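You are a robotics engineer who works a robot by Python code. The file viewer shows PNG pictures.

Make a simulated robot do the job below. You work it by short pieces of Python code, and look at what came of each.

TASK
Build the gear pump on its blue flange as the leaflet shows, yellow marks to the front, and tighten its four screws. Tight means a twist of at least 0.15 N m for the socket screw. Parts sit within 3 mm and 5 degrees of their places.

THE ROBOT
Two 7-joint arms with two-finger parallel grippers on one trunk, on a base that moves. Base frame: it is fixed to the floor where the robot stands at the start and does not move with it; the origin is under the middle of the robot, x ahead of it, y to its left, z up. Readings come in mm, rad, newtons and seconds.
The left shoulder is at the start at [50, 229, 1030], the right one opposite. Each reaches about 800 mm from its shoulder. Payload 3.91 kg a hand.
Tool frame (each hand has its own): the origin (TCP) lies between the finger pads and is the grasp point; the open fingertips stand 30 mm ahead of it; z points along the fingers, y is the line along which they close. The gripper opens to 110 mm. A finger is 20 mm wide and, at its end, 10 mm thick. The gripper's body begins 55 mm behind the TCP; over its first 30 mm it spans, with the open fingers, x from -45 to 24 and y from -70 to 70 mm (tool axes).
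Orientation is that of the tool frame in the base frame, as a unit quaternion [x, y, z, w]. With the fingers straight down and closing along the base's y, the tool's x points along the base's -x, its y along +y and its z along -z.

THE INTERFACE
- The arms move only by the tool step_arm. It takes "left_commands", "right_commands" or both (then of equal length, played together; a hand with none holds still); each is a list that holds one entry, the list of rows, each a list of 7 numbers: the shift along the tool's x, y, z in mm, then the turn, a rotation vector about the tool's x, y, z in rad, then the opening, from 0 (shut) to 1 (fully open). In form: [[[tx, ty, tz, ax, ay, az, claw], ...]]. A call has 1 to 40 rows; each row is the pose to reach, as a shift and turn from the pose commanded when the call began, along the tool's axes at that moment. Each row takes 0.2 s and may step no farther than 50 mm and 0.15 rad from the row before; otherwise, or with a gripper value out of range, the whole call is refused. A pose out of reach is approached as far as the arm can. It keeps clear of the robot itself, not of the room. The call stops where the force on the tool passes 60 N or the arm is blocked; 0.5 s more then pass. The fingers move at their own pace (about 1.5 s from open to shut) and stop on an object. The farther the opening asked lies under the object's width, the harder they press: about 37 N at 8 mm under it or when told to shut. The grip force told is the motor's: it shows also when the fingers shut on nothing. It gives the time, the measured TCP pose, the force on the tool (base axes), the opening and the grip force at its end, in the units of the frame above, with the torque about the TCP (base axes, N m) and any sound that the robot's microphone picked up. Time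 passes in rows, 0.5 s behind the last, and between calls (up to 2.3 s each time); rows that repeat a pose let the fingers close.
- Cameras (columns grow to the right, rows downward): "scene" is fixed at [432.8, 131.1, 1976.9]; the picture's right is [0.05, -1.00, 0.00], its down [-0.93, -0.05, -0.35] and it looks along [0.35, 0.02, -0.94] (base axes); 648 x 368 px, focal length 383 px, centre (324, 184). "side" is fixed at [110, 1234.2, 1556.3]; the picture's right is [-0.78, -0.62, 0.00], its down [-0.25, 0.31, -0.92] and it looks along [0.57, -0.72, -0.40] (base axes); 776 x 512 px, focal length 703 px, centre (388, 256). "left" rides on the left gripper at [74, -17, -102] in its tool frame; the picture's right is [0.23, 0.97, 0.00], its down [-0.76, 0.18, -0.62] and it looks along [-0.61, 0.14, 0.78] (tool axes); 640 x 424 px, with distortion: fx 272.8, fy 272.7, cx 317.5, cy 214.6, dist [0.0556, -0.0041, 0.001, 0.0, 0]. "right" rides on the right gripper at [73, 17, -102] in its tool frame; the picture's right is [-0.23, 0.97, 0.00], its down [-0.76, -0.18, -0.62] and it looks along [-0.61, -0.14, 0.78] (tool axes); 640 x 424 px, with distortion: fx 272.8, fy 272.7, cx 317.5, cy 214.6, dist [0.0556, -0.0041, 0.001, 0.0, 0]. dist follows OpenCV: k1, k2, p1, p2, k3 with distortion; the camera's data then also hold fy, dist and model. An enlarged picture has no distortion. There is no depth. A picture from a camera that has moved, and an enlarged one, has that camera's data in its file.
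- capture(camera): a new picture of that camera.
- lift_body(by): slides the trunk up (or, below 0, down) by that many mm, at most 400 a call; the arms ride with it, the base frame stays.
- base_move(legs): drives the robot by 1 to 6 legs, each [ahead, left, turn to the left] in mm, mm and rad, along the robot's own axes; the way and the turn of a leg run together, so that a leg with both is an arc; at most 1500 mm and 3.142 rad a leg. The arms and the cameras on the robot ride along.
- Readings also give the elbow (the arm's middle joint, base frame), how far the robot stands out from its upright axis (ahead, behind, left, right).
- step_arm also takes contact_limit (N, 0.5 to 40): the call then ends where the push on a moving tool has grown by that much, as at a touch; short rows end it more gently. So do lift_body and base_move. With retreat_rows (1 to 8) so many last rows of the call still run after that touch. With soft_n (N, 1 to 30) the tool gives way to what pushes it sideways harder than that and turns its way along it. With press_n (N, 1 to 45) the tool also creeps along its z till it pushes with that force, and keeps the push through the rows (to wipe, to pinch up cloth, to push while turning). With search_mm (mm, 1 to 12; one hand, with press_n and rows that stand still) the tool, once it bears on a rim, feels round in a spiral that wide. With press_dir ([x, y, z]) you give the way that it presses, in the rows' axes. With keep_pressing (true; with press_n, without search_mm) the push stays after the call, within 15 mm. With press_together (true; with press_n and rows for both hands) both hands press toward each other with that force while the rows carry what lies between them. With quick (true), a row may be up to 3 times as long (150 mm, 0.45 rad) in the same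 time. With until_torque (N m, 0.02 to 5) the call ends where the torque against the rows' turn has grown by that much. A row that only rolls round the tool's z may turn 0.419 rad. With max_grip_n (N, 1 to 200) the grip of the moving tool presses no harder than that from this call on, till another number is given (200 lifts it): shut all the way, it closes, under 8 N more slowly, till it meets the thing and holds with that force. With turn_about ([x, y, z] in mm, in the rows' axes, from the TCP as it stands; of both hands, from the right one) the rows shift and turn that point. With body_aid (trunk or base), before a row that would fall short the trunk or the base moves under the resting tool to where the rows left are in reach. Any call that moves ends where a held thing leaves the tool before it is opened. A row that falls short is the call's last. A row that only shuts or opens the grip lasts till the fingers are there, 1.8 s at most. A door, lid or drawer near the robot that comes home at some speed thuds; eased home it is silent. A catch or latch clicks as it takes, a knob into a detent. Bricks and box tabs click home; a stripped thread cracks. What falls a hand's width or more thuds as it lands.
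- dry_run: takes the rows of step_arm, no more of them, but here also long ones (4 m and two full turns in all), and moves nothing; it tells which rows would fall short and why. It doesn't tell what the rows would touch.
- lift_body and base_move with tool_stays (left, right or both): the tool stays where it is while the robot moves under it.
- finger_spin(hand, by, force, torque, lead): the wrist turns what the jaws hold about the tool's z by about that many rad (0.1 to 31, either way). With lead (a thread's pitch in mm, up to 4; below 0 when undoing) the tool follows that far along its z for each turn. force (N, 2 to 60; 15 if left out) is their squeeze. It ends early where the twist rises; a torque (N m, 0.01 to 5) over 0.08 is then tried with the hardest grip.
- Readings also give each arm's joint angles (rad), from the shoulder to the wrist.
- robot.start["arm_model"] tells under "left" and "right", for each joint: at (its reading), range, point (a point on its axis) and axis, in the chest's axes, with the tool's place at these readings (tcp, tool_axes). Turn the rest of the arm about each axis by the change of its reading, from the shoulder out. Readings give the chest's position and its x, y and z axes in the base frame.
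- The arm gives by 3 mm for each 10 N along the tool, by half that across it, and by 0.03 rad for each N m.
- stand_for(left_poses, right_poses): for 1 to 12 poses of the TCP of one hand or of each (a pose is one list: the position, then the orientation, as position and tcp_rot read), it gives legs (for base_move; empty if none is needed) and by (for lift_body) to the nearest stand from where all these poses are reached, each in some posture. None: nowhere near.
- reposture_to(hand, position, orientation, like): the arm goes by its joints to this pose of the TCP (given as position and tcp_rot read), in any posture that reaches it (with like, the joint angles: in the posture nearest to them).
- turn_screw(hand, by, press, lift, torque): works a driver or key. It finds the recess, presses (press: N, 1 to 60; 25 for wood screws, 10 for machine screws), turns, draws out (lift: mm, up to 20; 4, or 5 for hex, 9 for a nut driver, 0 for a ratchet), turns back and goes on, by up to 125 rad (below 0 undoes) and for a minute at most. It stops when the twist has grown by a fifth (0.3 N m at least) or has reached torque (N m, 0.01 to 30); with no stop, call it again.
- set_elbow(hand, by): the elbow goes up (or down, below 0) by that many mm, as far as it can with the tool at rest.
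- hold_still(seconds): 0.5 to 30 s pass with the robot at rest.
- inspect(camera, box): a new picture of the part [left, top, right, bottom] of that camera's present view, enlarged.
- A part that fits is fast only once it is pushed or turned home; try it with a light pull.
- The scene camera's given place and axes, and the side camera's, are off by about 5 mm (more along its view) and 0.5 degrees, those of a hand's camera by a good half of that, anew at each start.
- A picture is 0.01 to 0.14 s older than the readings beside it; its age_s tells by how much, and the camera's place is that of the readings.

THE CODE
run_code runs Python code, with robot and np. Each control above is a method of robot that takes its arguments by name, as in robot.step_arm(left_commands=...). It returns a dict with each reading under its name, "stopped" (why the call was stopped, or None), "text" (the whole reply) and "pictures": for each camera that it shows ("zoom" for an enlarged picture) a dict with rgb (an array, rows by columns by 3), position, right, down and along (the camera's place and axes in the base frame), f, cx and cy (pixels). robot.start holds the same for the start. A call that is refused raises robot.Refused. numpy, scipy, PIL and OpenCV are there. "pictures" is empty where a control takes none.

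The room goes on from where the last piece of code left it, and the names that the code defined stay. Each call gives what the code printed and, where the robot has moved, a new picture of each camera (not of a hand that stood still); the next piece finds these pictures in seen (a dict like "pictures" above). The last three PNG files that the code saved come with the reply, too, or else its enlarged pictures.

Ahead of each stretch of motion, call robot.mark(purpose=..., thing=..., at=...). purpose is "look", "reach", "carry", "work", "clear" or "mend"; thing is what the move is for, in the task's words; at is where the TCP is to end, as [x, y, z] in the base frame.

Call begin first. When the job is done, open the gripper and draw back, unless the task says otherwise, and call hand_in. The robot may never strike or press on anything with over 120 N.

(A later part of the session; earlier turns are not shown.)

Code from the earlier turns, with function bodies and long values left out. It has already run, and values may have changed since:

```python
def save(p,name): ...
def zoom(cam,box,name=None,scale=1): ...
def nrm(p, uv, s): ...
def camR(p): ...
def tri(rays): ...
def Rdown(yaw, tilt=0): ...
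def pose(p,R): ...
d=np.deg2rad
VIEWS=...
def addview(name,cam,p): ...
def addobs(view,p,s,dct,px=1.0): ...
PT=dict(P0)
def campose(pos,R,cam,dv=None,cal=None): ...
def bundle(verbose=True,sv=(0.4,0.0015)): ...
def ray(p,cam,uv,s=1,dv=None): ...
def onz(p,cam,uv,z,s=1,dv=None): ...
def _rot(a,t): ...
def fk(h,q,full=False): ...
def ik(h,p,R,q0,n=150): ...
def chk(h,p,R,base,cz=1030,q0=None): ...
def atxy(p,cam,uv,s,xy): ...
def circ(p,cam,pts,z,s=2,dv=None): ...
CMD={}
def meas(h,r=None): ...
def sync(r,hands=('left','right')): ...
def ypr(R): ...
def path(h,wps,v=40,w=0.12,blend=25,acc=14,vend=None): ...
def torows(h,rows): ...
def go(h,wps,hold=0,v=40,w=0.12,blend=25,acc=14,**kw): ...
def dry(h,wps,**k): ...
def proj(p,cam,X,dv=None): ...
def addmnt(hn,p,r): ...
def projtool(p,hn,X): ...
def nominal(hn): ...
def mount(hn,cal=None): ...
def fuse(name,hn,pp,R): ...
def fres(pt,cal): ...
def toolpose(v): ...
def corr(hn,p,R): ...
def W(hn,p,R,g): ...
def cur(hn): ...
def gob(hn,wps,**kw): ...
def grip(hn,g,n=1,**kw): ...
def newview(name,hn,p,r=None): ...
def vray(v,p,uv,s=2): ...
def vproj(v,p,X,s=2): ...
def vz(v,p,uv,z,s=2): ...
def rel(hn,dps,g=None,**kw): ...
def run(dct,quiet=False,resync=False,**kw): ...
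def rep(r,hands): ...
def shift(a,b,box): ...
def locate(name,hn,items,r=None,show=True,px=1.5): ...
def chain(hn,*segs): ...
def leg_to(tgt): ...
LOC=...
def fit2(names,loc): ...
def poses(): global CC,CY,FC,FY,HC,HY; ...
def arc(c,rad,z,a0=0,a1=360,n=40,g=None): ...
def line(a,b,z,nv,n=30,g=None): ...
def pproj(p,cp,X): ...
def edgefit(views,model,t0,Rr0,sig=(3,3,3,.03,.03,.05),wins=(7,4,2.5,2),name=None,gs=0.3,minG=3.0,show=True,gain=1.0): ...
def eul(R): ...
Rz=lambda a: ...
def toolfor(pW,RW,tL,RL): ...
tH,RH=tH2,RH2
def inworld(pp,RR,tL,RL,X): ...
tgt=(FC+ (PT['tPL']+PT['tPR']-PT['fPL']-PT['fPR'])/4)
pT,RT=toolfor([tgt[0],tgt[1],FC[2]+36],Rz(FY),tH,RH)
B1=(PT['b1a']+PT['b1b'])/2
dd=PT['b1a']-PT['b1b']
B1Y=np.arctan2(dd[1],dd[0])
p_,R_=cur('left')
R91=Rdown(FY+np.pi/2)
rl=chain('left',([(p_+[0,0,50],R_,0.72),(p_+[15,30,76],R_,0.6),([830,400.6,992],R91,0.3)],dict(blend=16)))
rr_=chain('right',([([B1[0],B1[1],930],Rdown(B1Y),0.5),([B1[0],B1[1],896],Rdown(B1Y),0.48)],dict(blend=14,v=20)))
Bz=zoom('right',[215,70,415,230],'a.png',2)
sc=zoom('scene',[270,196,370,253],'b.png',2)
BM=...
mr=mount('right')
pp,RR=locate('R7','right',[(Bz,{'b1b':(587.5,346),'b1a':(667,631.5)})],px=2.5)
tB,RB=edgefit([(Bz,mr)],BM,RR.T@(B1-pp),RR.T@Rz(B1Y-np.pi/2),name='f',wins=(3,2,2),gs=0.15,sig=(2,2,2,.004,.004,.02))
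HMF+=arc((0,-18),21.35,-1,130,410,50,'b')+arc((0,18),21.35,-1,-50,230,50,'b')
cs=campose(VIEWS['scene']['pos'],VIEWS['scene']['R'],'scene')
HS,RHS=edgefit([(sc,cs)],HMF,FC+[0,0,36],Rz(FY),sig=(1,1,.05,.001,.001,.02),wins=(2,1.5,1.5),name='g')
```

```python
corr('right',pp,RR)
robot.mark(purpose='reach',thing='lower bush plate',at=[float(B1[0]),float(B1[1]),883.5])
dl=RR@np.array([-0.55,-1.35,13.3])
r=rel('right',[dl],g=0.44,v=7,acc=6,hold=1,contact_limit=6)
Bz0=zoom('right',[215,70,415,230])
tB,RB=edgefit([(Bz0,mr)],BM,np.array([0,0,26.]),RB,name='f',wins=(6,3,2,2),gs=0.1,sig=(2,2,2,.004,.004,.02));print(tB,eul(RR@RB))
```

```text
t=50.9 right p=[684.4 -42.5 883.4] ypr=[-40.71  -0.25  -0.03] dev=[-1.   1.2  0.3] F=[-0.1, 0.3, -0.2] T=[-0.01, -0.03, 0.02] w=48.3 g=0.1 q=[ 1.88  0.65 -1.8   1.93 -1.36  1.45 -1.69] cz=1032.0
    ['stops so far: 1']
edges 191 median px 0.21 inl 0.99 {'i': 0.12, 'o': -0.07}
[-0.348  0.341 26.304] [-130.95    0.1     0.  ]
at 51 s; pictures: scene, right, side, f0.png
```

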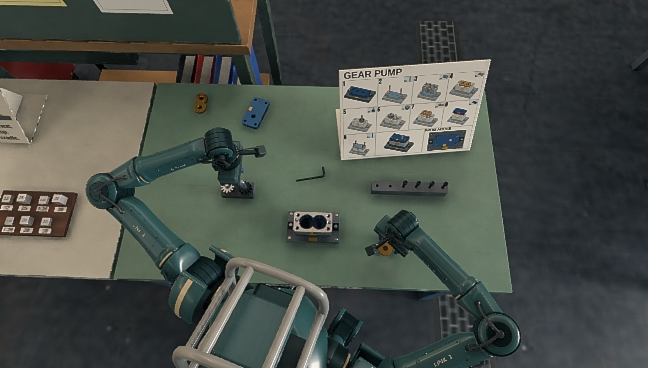

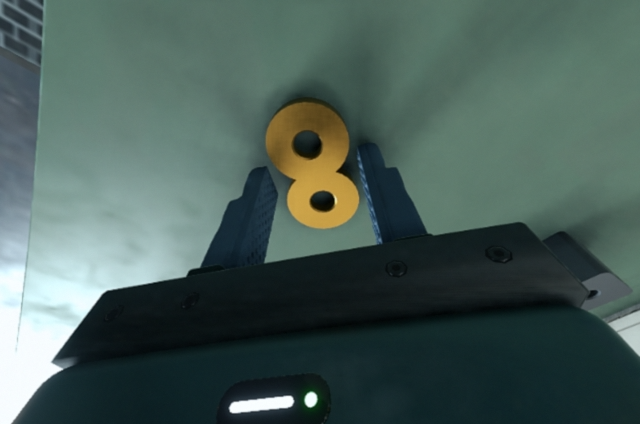

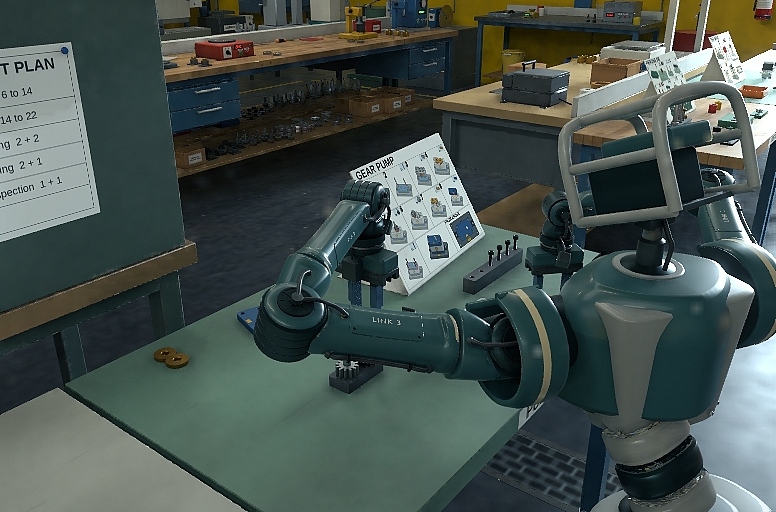

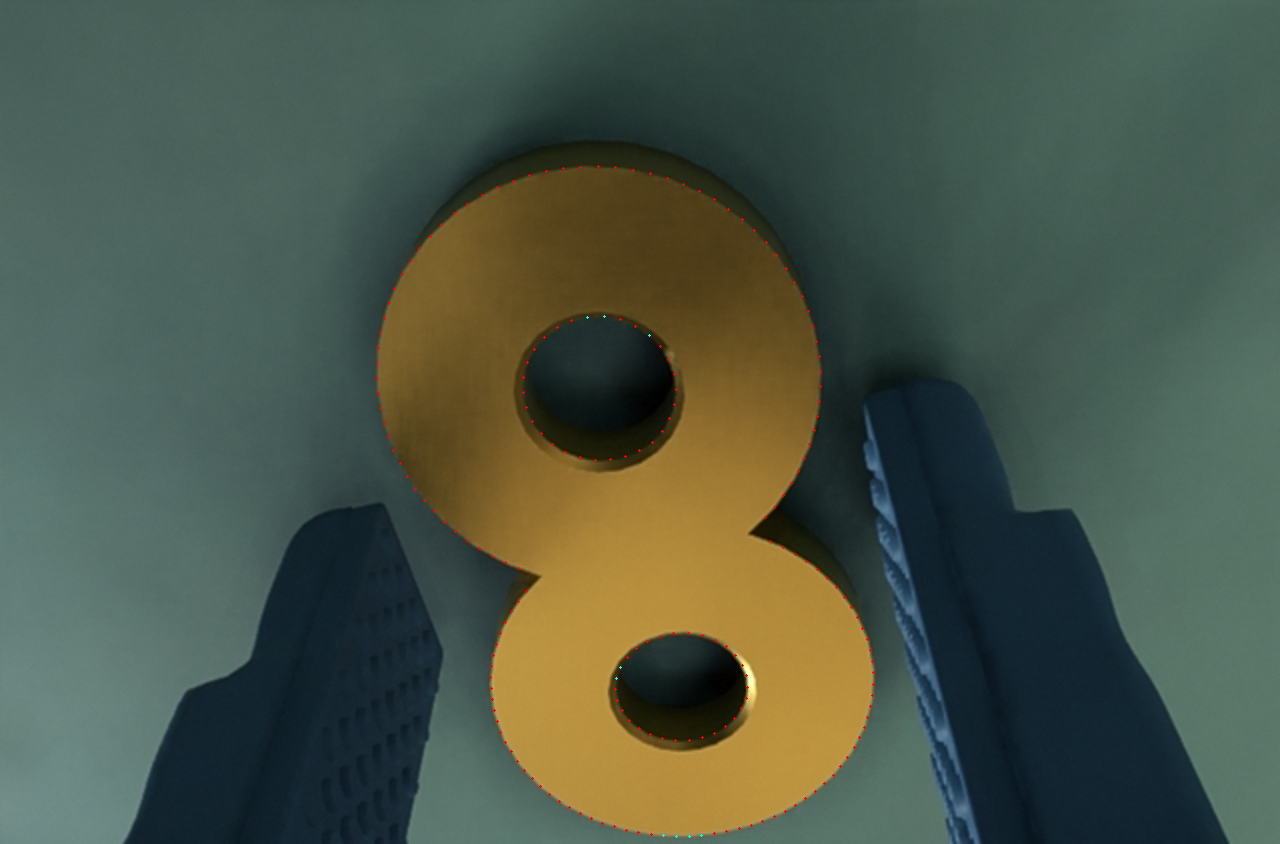

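```python
r=grip('right',0.0,max_grip_n=20)
Bz1=zoom('right',[210,75,420,240])
tB,RB=edgefit([(Bz1,mr)],BM,tB,RB,name='f',wins=(5,3,2,2),gs=0.1,sig=(2,2,2,.01,.01,.02));print(tB,eul(RR@RB))
```

```text
t=51.9 right p=[684.4 -42.6 883.4] ypr=[-40.71  -0.25  -0.03] dev=[-1.   1.1  0.3] F=[-0.5, 0.2, -0.7] T=[-0.01, -0.08, 0.01] w=38.2 g=17.6 q=[ 1.88  0.65 -1.8   1.93 -1.36  1.45 -1.69] cz=1032.0
    ['stops so far: 1']
edges 189 median px 0.22 inl 0.98 {'i': 0.11, 'o': -0.07}
[-0.181  0.012 26.282] [-130.71    0.19   -0.06]
at 52 s; pictures: scene, right, side, f0.png
```

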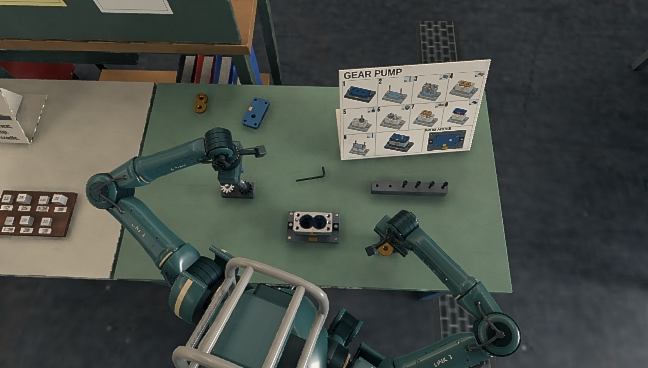

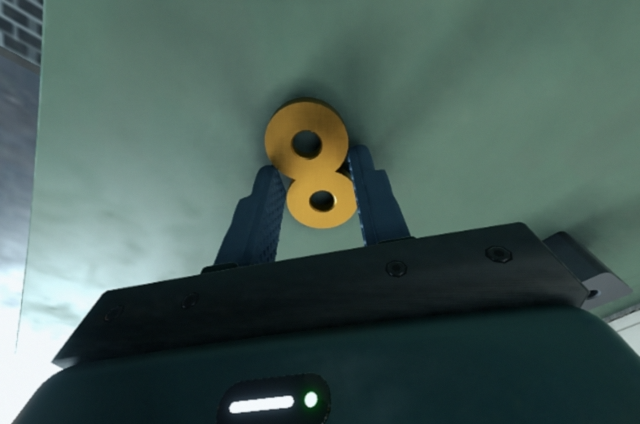

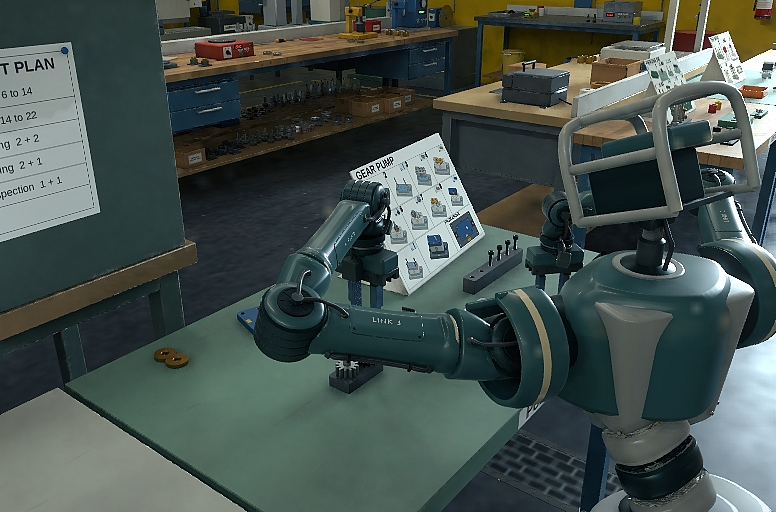

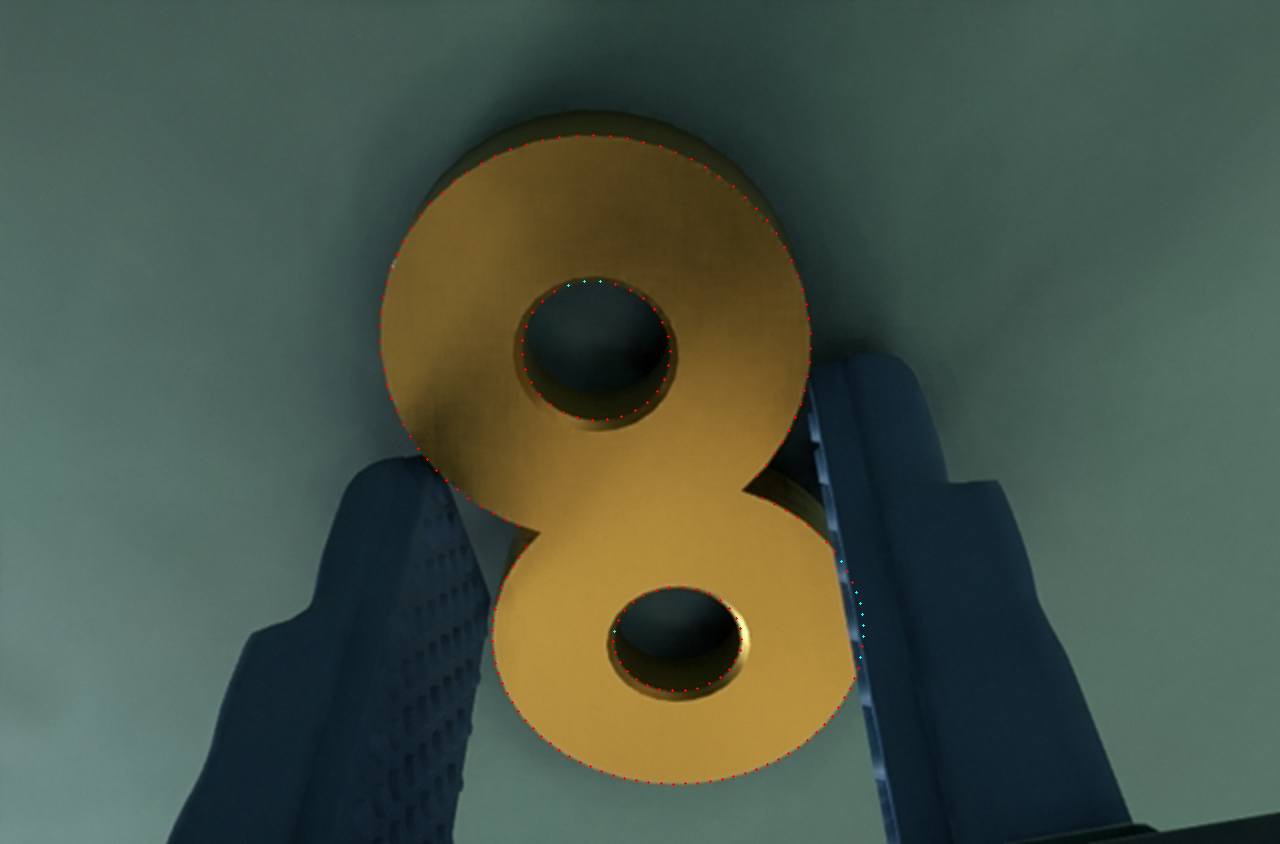

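```python
HSY=d(1.22);HS=np.array([724.05,183.85,916.4])
pT,RT=toolfor(HS+[0,0,7.8+10],Rz(HSY-np.pi),tB,RB);print(pT,ypr(RT))
robot.mark(purpose='carry',thing='lower bush plate',at=[float(pT[0]),float(pT[1]),946.5])
p_,R_=cur('right')
wps=[(p_+[0,0,30],R_,0),([700,30,975],Rdown(d(-58)),0),(pT+[0,0,22],RT,0),(pT,RT,0)]
dry('right',[W('right',*x) for x in wps],blend=14)
r=gob('right',wps,blend=14,hold=2,v=34,w=0.11,acc=11)
Bz2=zoom('right',[190,40,430,240],'a.png',2)
tB2,RB2=edgefit([(Bz2,mr)],BM,tB,RB,name='f',wins=(3,2,2),gs=0.1,sig=(2,2,2,.02,.02,.02));print(tB2,eul(RB.T@RB2))
```

```text
[724.109 184.202 960.48 ] [-88.871  -0.372  -0.169]
11 every row is in reach
t=55.0 right p=[721.9 184.1 958.4] ypr=[-88.62  -0.24  -0.25] dev=[-2.2 -0.1 -2.1] F=[0.2, -0.4, -1.7] T=[-0.02, 0.0, 0.01] w=38.1 g=18.5 q=[ 2.12 -0.02 -1.73  1.62 -1.02  1.41 -0.55] cz=1031.5
    ['stops so far: 1']
edges 187 median px 0.24 inl 0.95 {'i': 0.05, 'o': -0.12}
[-0.134  0.089 26.124] [ 0.05 -0.1  -0.18]
at 55 s; pictures: scene, right, side, a.png, f0.png
```

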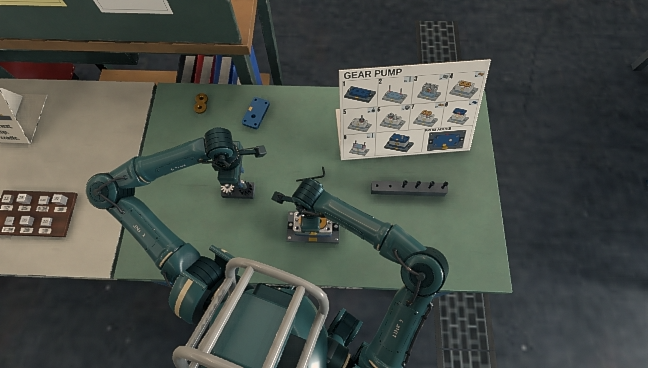

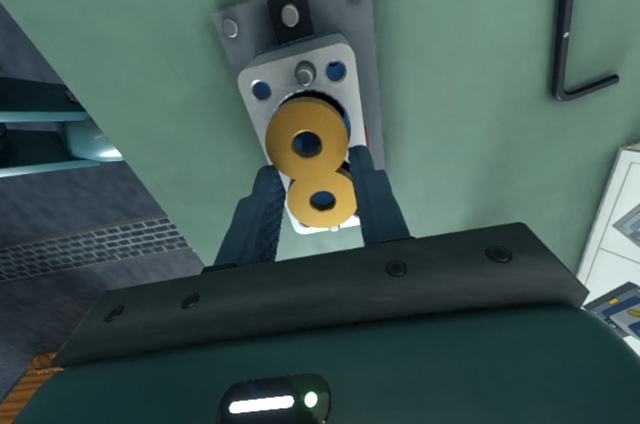

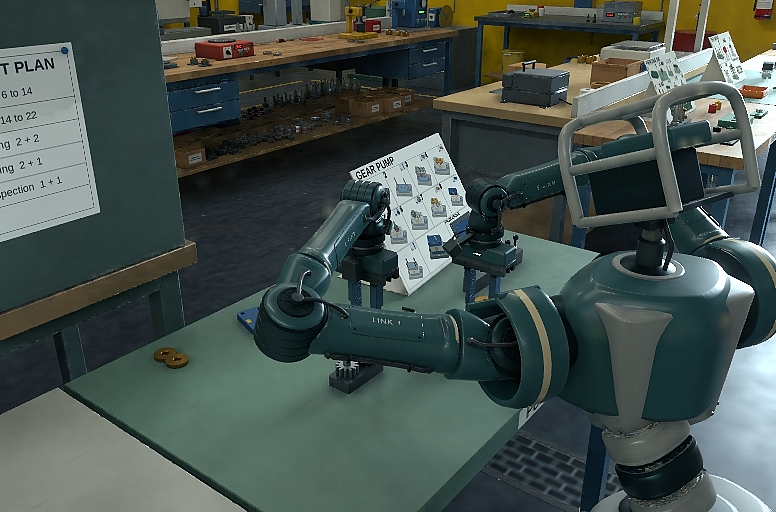

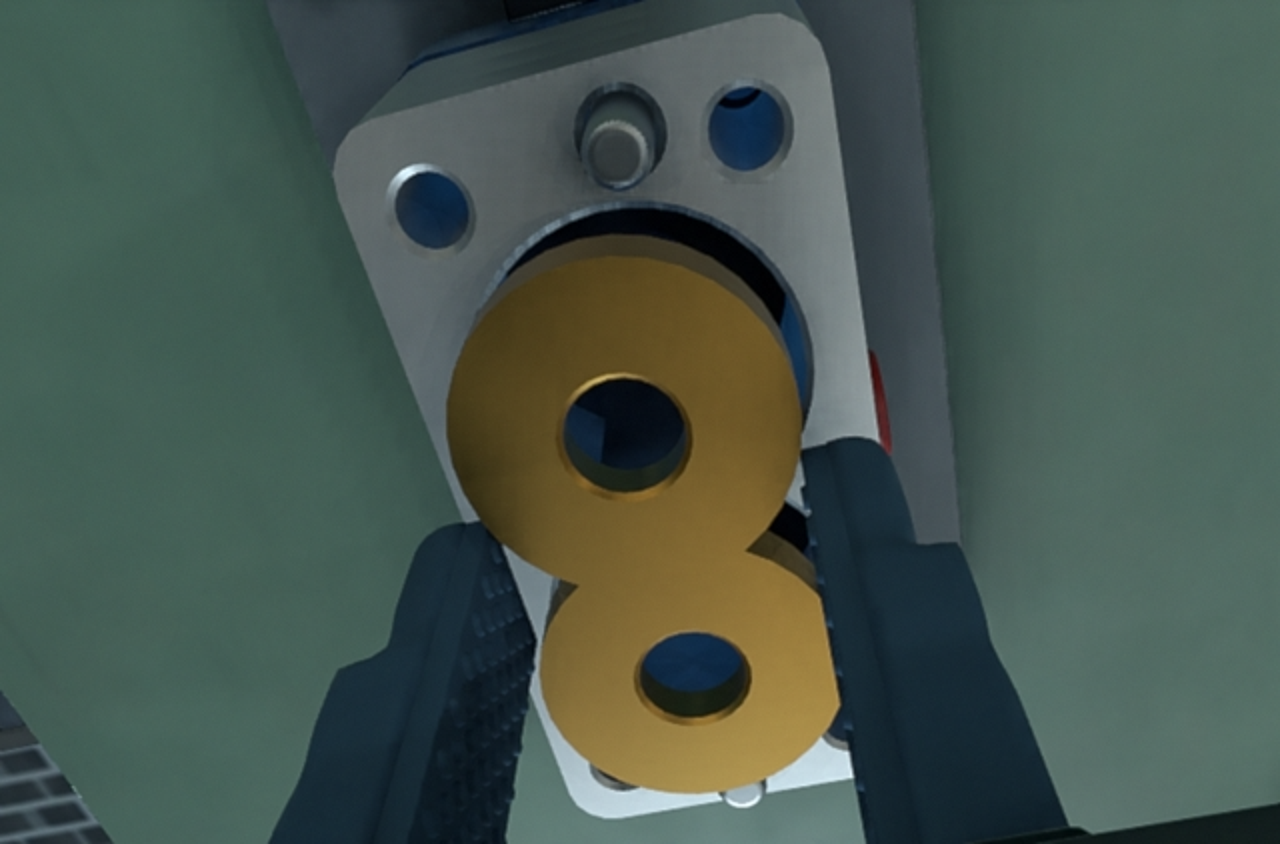

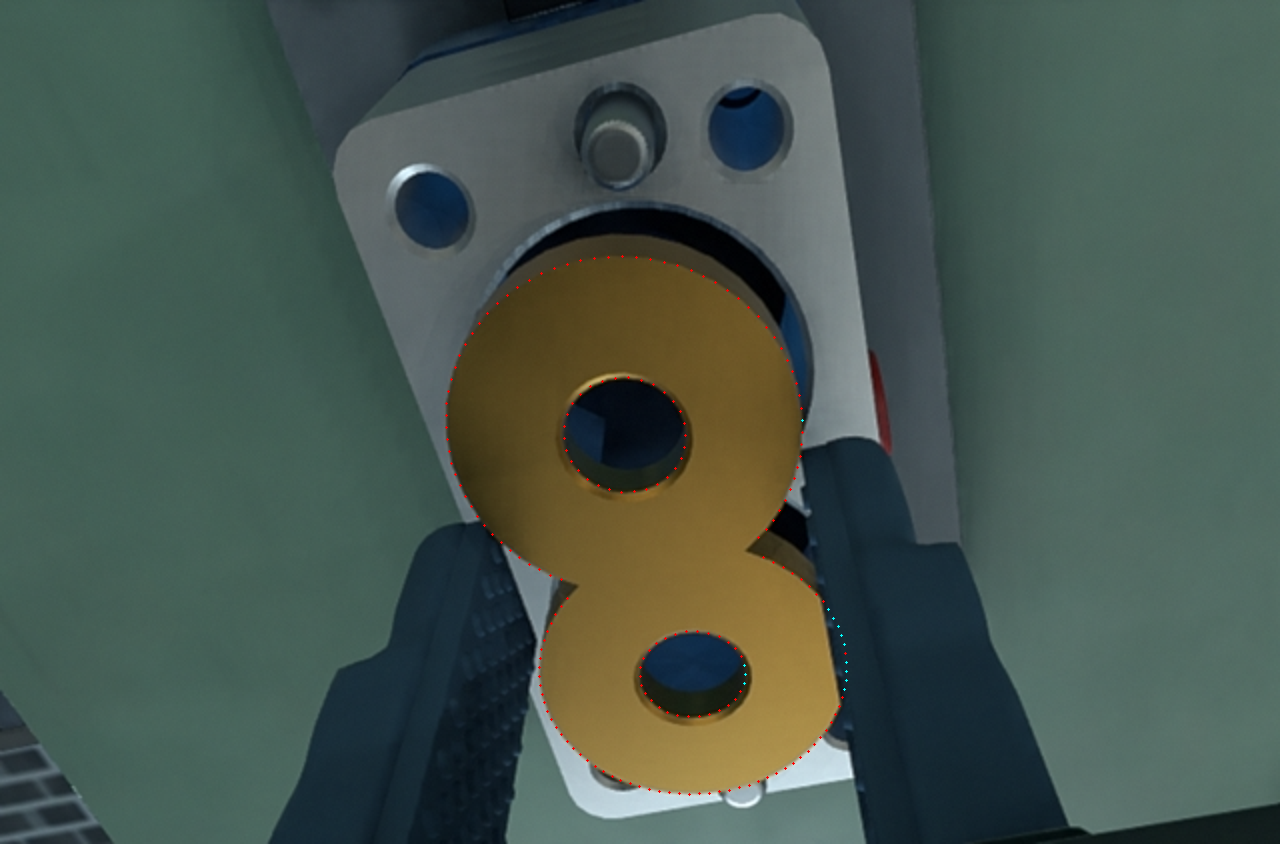

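```python
HM2=line((29,16),(29,46),0,(1,0),30,'w')+line((-29,10),(-29,46),0,(-1,0),30,'w')+line((-29,-46),(-29,-22),0,(-1,0),20,'w')+line((-20,55),(20,55),0,(0,1),30,'l')+line((-20,-55),(-6,-55),0,(0,-1),12,'l')+line((8,-55),(20,-55),0,(0,-1),12,'l')
HM2+=arc(LOC['BL'],4.35,-1,n=30,g='s')+arc(LOC['FL'],4.35,-1,n=30,g='s')+arc((0,18),21.35,-1,30,135,30,'b')
pp,RR=meas('right')
tS,RS=edgefit([(Bz2,mr)],HM2,RR.T@(HS-pp),RR.T@Rz(HSY),name='f',wins=(6,3,2,2),gs=0.05,sig=(2,2,2,.004,.004,.01))
print(tS,eul(RR@RS),'tool from housing',HS-Rz(HSY)@RS.T@tS,pp)
def relto(tS,RS,tB,RB,X): return RS.T@(tB+RB@np.array(X,float)-tS)
tB,RB=tB2,RB2
print([relto(tS,RS,tB,RB,X).round(2) for X in[(0,18,-7.8),(0,-18,-7.8),(0,0,-7.8)]],eul(RS.T@RB))
```

```text
edges 220 median px 0.01 inl 1.0 {'b': -0.05, 'l': 0.01, 's': -0.03, 'w': 0.02}
[-0.298  1.551 42.559] [ 1.25 -0.03  0.18] tool from housing [722.687 184.431 958.963] [721.9 184.1 958.4]
[array([ -1.33, -17.7 ,   8.6 ]), array([-1.5 , 18.3 ,  8.68]), array([-1.41,  0.3 ,  8.64])] [-179.73   -0.2    -0.12]
at 55 s; pictures: f0.png
```

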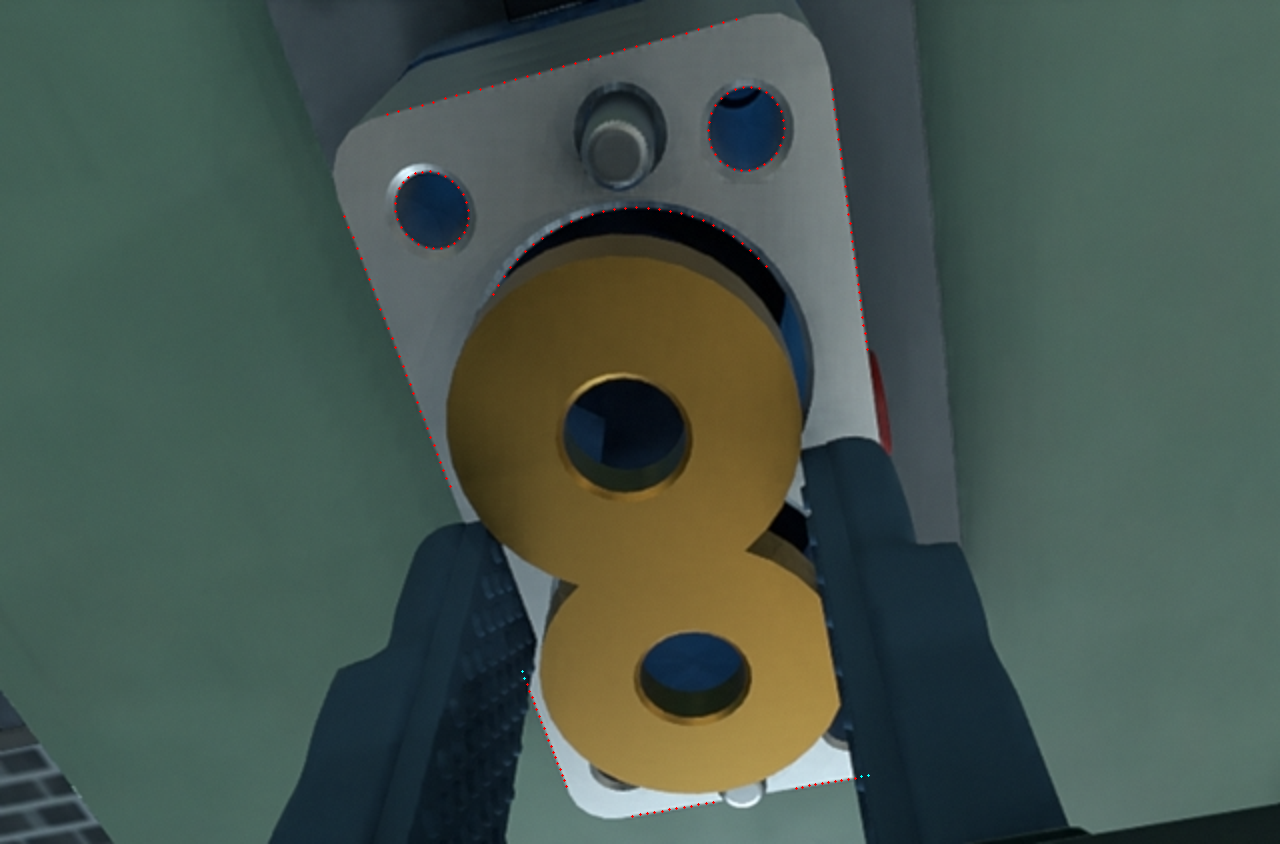

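```python
Rw=Rz(HSY)@RS.T;pw=HS-Rw@tS;corr('right',pw,Rw)
pT,RT=toolfor(HS+[0,-0.1,3.9],Rz(HSY-np.pi),tB,RB)
RT=Rz(d(-0.27))@Rw;pT=HS+[0,-0.1,3.9]-RT@tB
print(pT-pw)
r=gob('right',[(pT+[0,0,8],RT,0),(pT+[0,0,0.4],RT,0)],v=2.5,acc=3,blend=1,contact_limit=4,hold=1)
Bz3=zoom('right',[190,40,430,240],'a.png',2)
tB2,RB2=edgefit([(Bz3,mr)],BM,tB,RB,wins=(3,2,2),gs=0.1,sig=(2,2,2,.02,.02,.02));print(tB2,eul(RB.T@RB2))
pp,RR=meas('right')
tS,RS=edgefit([(Bz3,mr)],HM2,RR.T@(HS-pp),RR.T@Rz(HSY),wins=(7,3,2,2),gs=0.05,sig=(2,2,2,.004,.004,.01))
print(tS,[relto(tS,RS,tB2,RB2,X).round(2) for X in[(0,18,-7.8),(0,-18,-7.8),(0,0,-7.8)]],eul(RS.T@RB2))
```

```text
[  1.392  -0.353 -12.541]
t=56.9 right p=[725.5 183.4 951.1] ypr=[-88.86  -0.4   -0.25] dev=[ 1.4 -0.7  0. ] F=[-0.2, 0.5, 0.0] T=[-0.08, 0.0, 0.0] w=38.1 g=17.8 q=[ 2.1  -0.02 -1.74  1.62 -1.04  1.4  -0.54] cz=1031.5
    ['stops so far: 1', "stopped in row 7 (right hand): the force on the tool changed by as much as was asked; the commanded pose now lies on the row's line, as far along as the tool got"]
edges 183 median px 0.25 inl 0.97 {'i': 0.06, 'o': -0.07}
[-0.192  0.046 26.239] [0.05 0.09 0.17]
edges 209 median px 0.01 inl 0.99 {'b': -0.02, 'l': 0.01, 's': -0.02, 'w': 0.02}
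[ 1.116 -0.594 33.835] [array([  0.62, -19.26,  -0.14]), array([ 0.69, 16.74, -0.25]), array([ 0.66, -1.26, -0.19])] [179.9   -0.06   0.17]
at 57 s; pictures: scene, right, side, a.png
```

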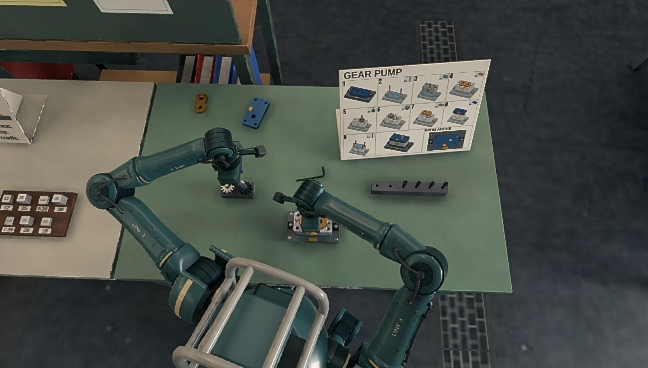

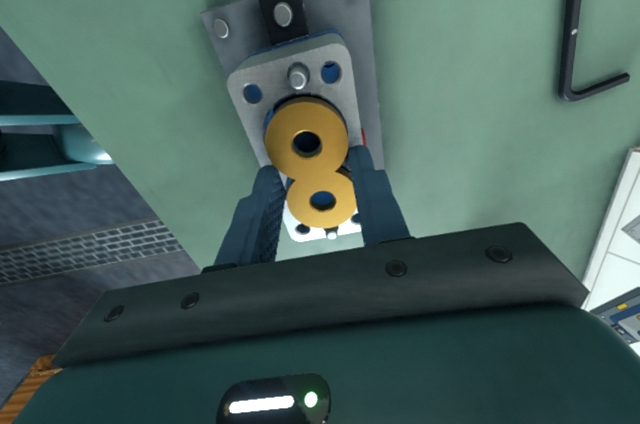

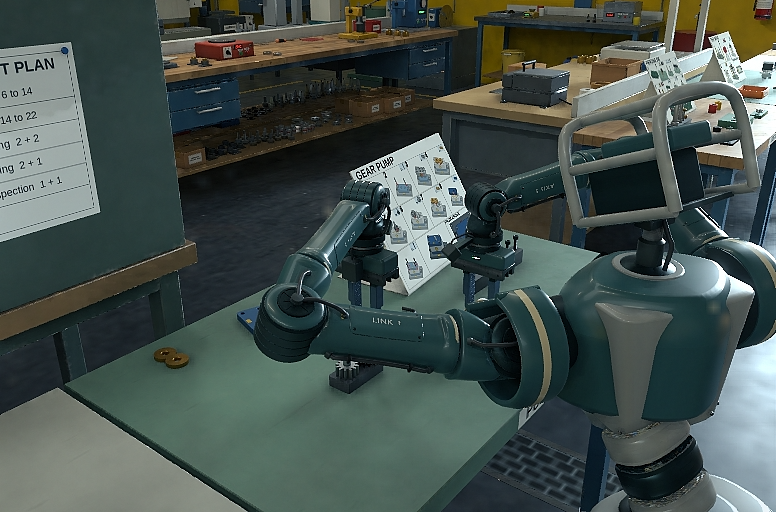

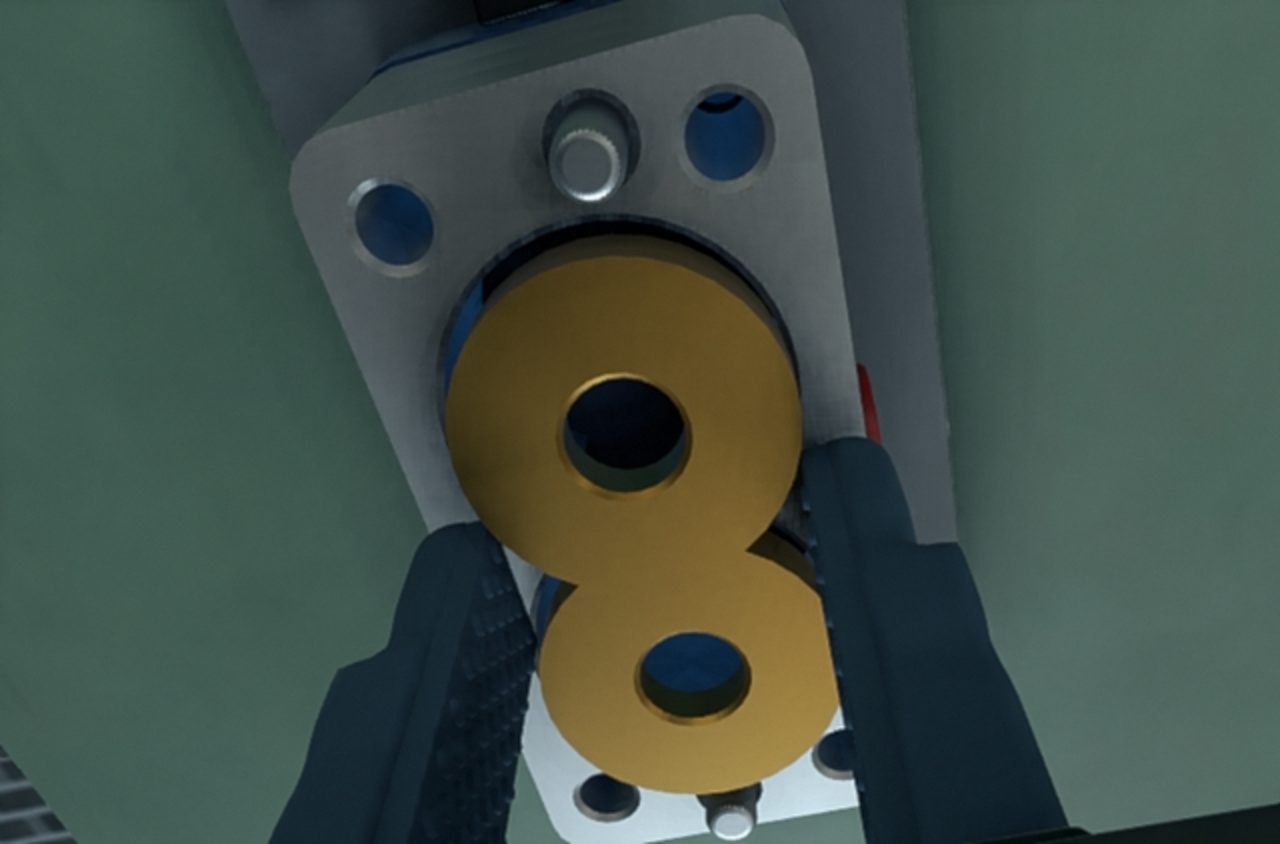

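```python
def bushcheck(hn,mnt,HMx,box,tB,RB,name='a.png',guess=None):
    p=zoom(hn,box,name,2)
    tB2,RB2=edgefit([(p,mnt)],BM,tB,RB,wins=(3,2,2),gs=0.05,sig=(2,2,2,.02,.02,.02),show=False)
    pp,RR=meas(hn)
    tS,RS=edgefit([(p,mnt)],HMx,RR.T@(HS-pp) if guess is None else guess,RR.T@Rz(HSY),wins=(8,5,3,2,2),gs=0.05,sig=(2,2,2,.004,.004,.01))
    e=relto(tS,RS,tB2,RB2,(0,0,-7.8));print('in hand',tB2.round(2),eul(RB.T@RB2),'housing',tS.round(2),'offset',e.round(2),eul(RS.T@RB2));return e,tS,RS
r=rel('right',[[-0.6,1.0,0.3]],hold=1)
e,tS,RS=bushcheck('right',mr,HM2,[190,40,430,240],tB,RB)
```

```text
t=57.4 right p=[723.8 183.6 950.9] ypr=[-88.95  -0.4   -0.25] dev=[ 0.3 -1.5 -0.5] F=[0.5, 0.2, -1.9] T=[-0.01, 0.02, 0.01] w=38.1 g=18.6 q=[ 2.1  -0.02 -1.74  1.62 -1.04  1.4  -0.53] cz=1031.5
    ['stops so far: 1']
edges 208 median px 0.01 inl 0.99 {'b': -0.03, 'l': 0.0, 's': -0.03, 'w': 0.02}
in hand [-0.23  0.04 26.33] [0.01 0.05 0.21] housing [ 0.39  0.34 34.05] offset [-0.29 -0.57 -0.08] [179.83  -0.15   0.15]
at 57 s; pictures: scene, side, a.png
```

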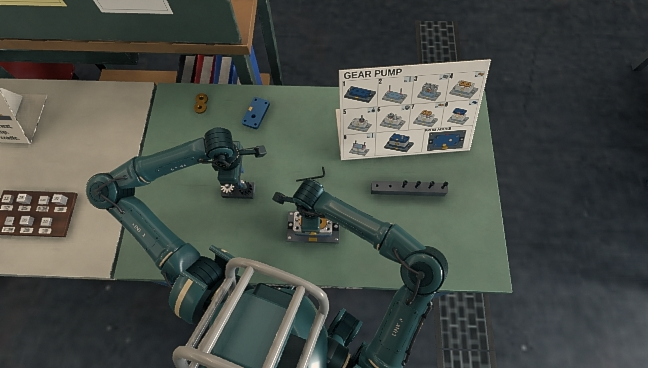

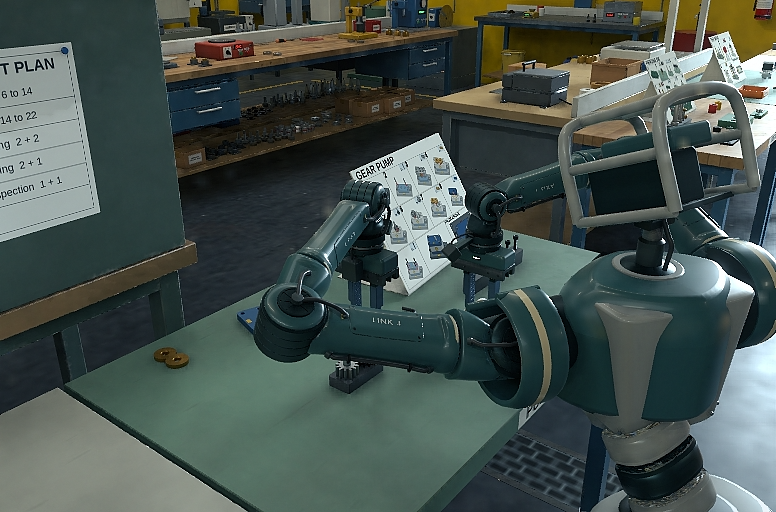

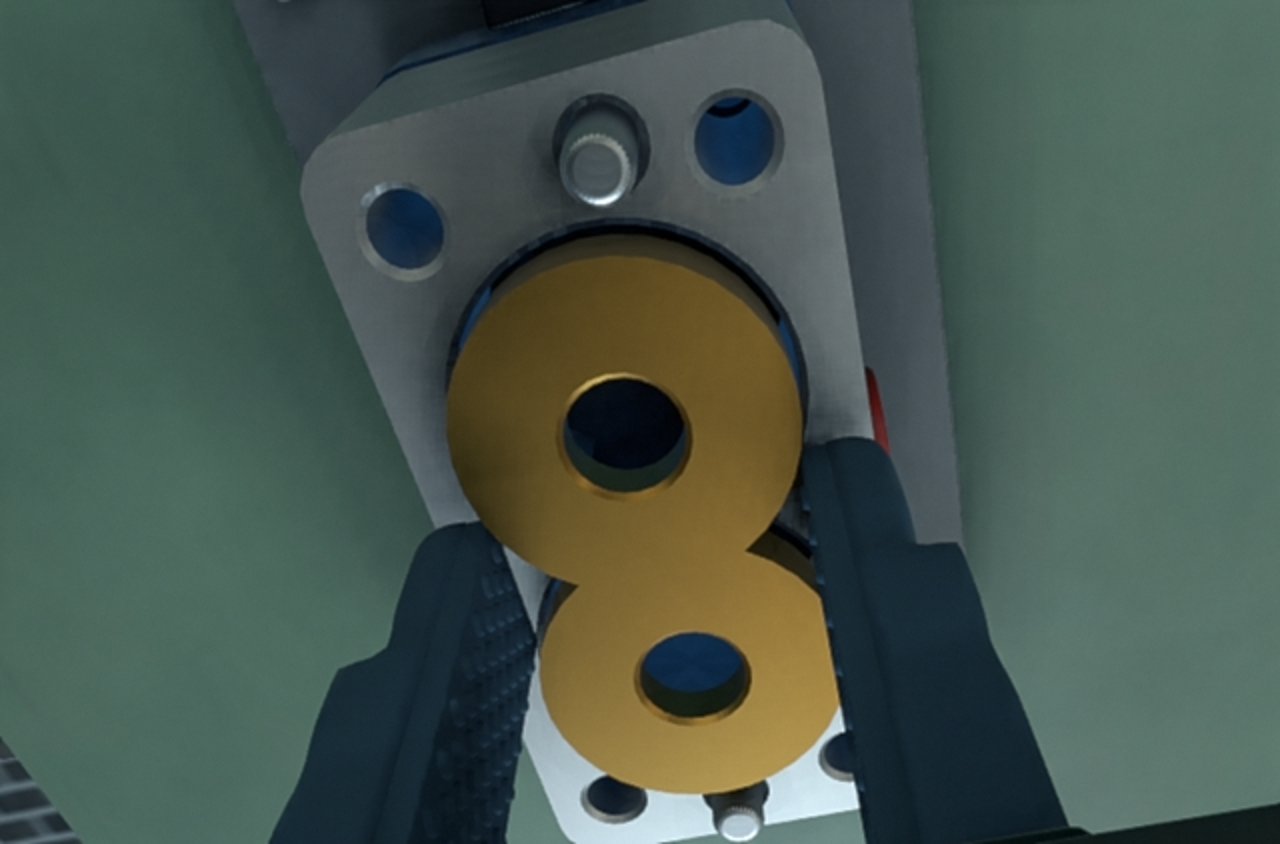

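```python
r=rel('right',[[0.15,0.35,-1],[0.15,0.35,-3.9]],v=1.5,acc=1.5,blend=0.4,hold=1,contact_limit=5)
e,tS,RS=bushcheck('right',mr,HM2,[190,40,430,240],tB,RB,guess=np.array([0,0,30.5]))
```

```text
t=58.4 right p=[724.4 185.8 947.2] ypr=[-89.19  -0.16  -0.  ] dev=[ 0.8  0.4 -0.3] F=[-1.5, -1.0, 2.0] T=[0.03, -0.03, 0.0] w=38.1 g=18.7 q=[ 2.1  -0.02 -1.74  1.62 -1.04  1.39 -0.53] cz=1031.7
    ['stops so far: 1']
edges 182 median px 0.01 inl 0.99 {'b': 0.01, 'l': -0.01, 's': -0.02, 'w': 0.02}
in hand [-0.16  0.04 26.2 ] [0.03 0.02 0.07] housing [-0.25 -0.24 30.82] offset [ 0.3   0.13 -3.17] [179.9    0.12  -0.15]
at 58 s; pictures: scene, right, side, a.png
```

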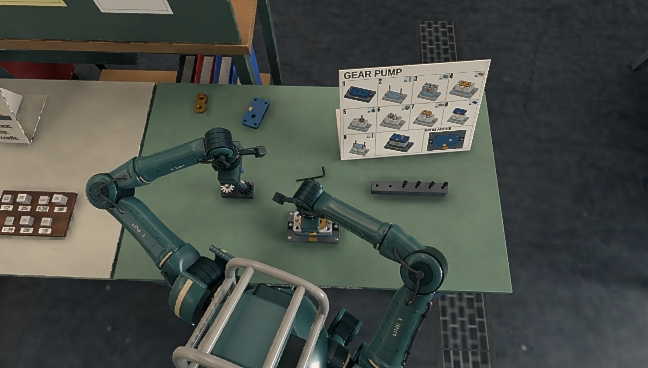

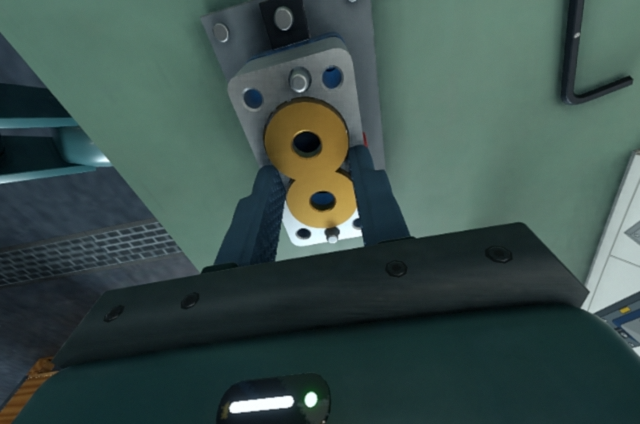

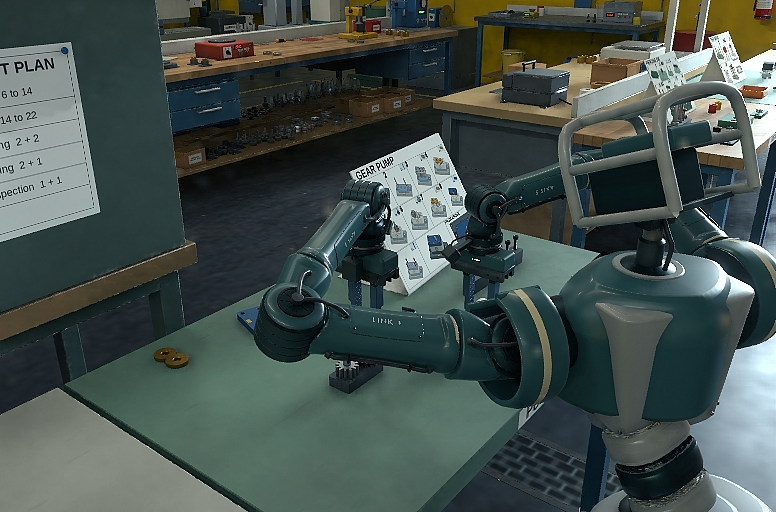

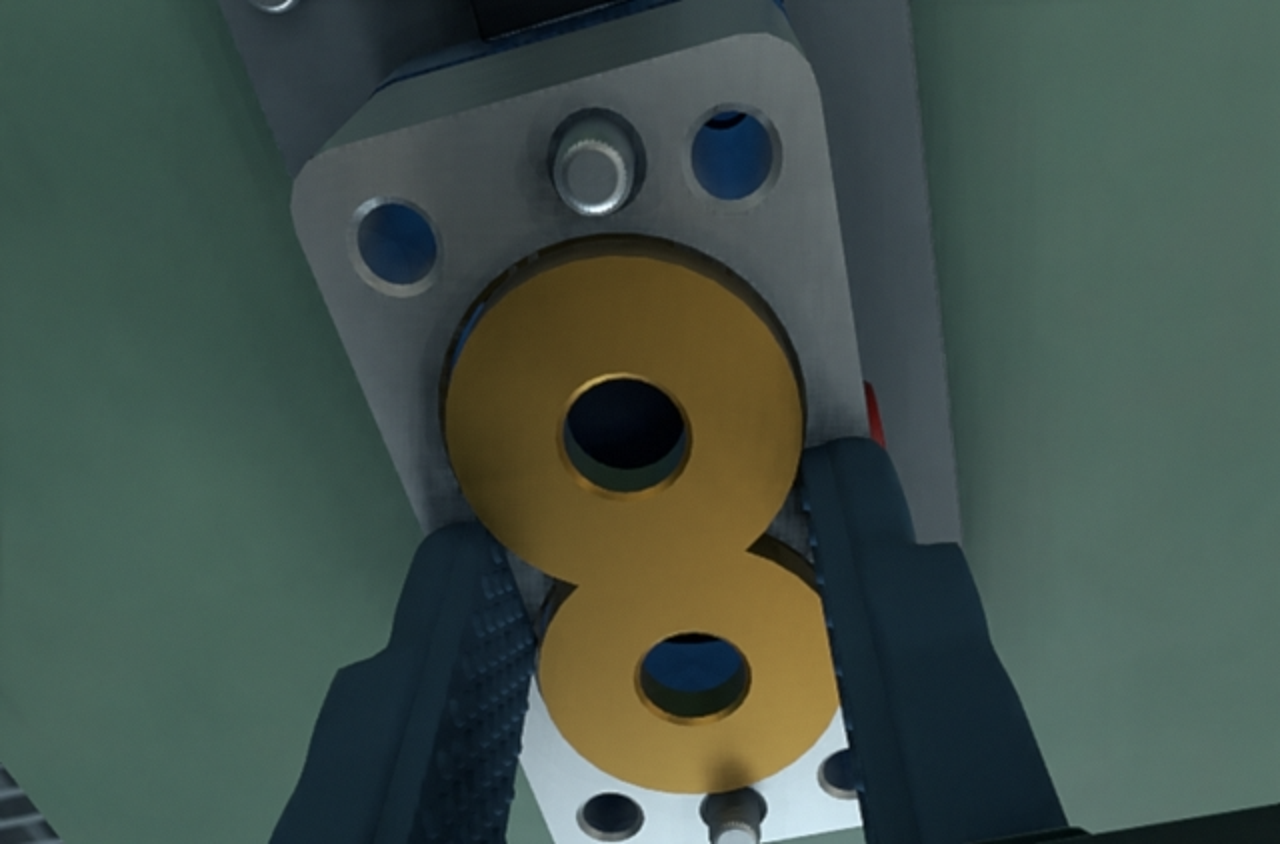

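```python
robot.mark(purpose='clear',thing='lower bush plate',at=[724,184,947])
p_,R_=CMD['right']
r=run({'right':[(p_+[-0.35,-0.2,0.3],R_,0),(p_+[-0.35,-0.2,0.3],R_,0.46)]},max_grip_n=200)
p=zoom('right',[190,40,430,240],'a.png',2)
```

```text
t=59.1 right p=[724.3 185.8 947.3] ypr=[-89.19  -0.08  -0.08] dev=[ 1.   0.6 -0.5] F=[0.4, 0.7, 0.5] T=[-0.03, -0.01, -0.02] w=50.3 g=0.1 q=[ 2.1  -0.02 -1.74  1.63 -1.04  1.39 -0.53] cz=1031.5
    ['stops so far: 1']
at 59 s; pictures: scene, right, side, a.png
```

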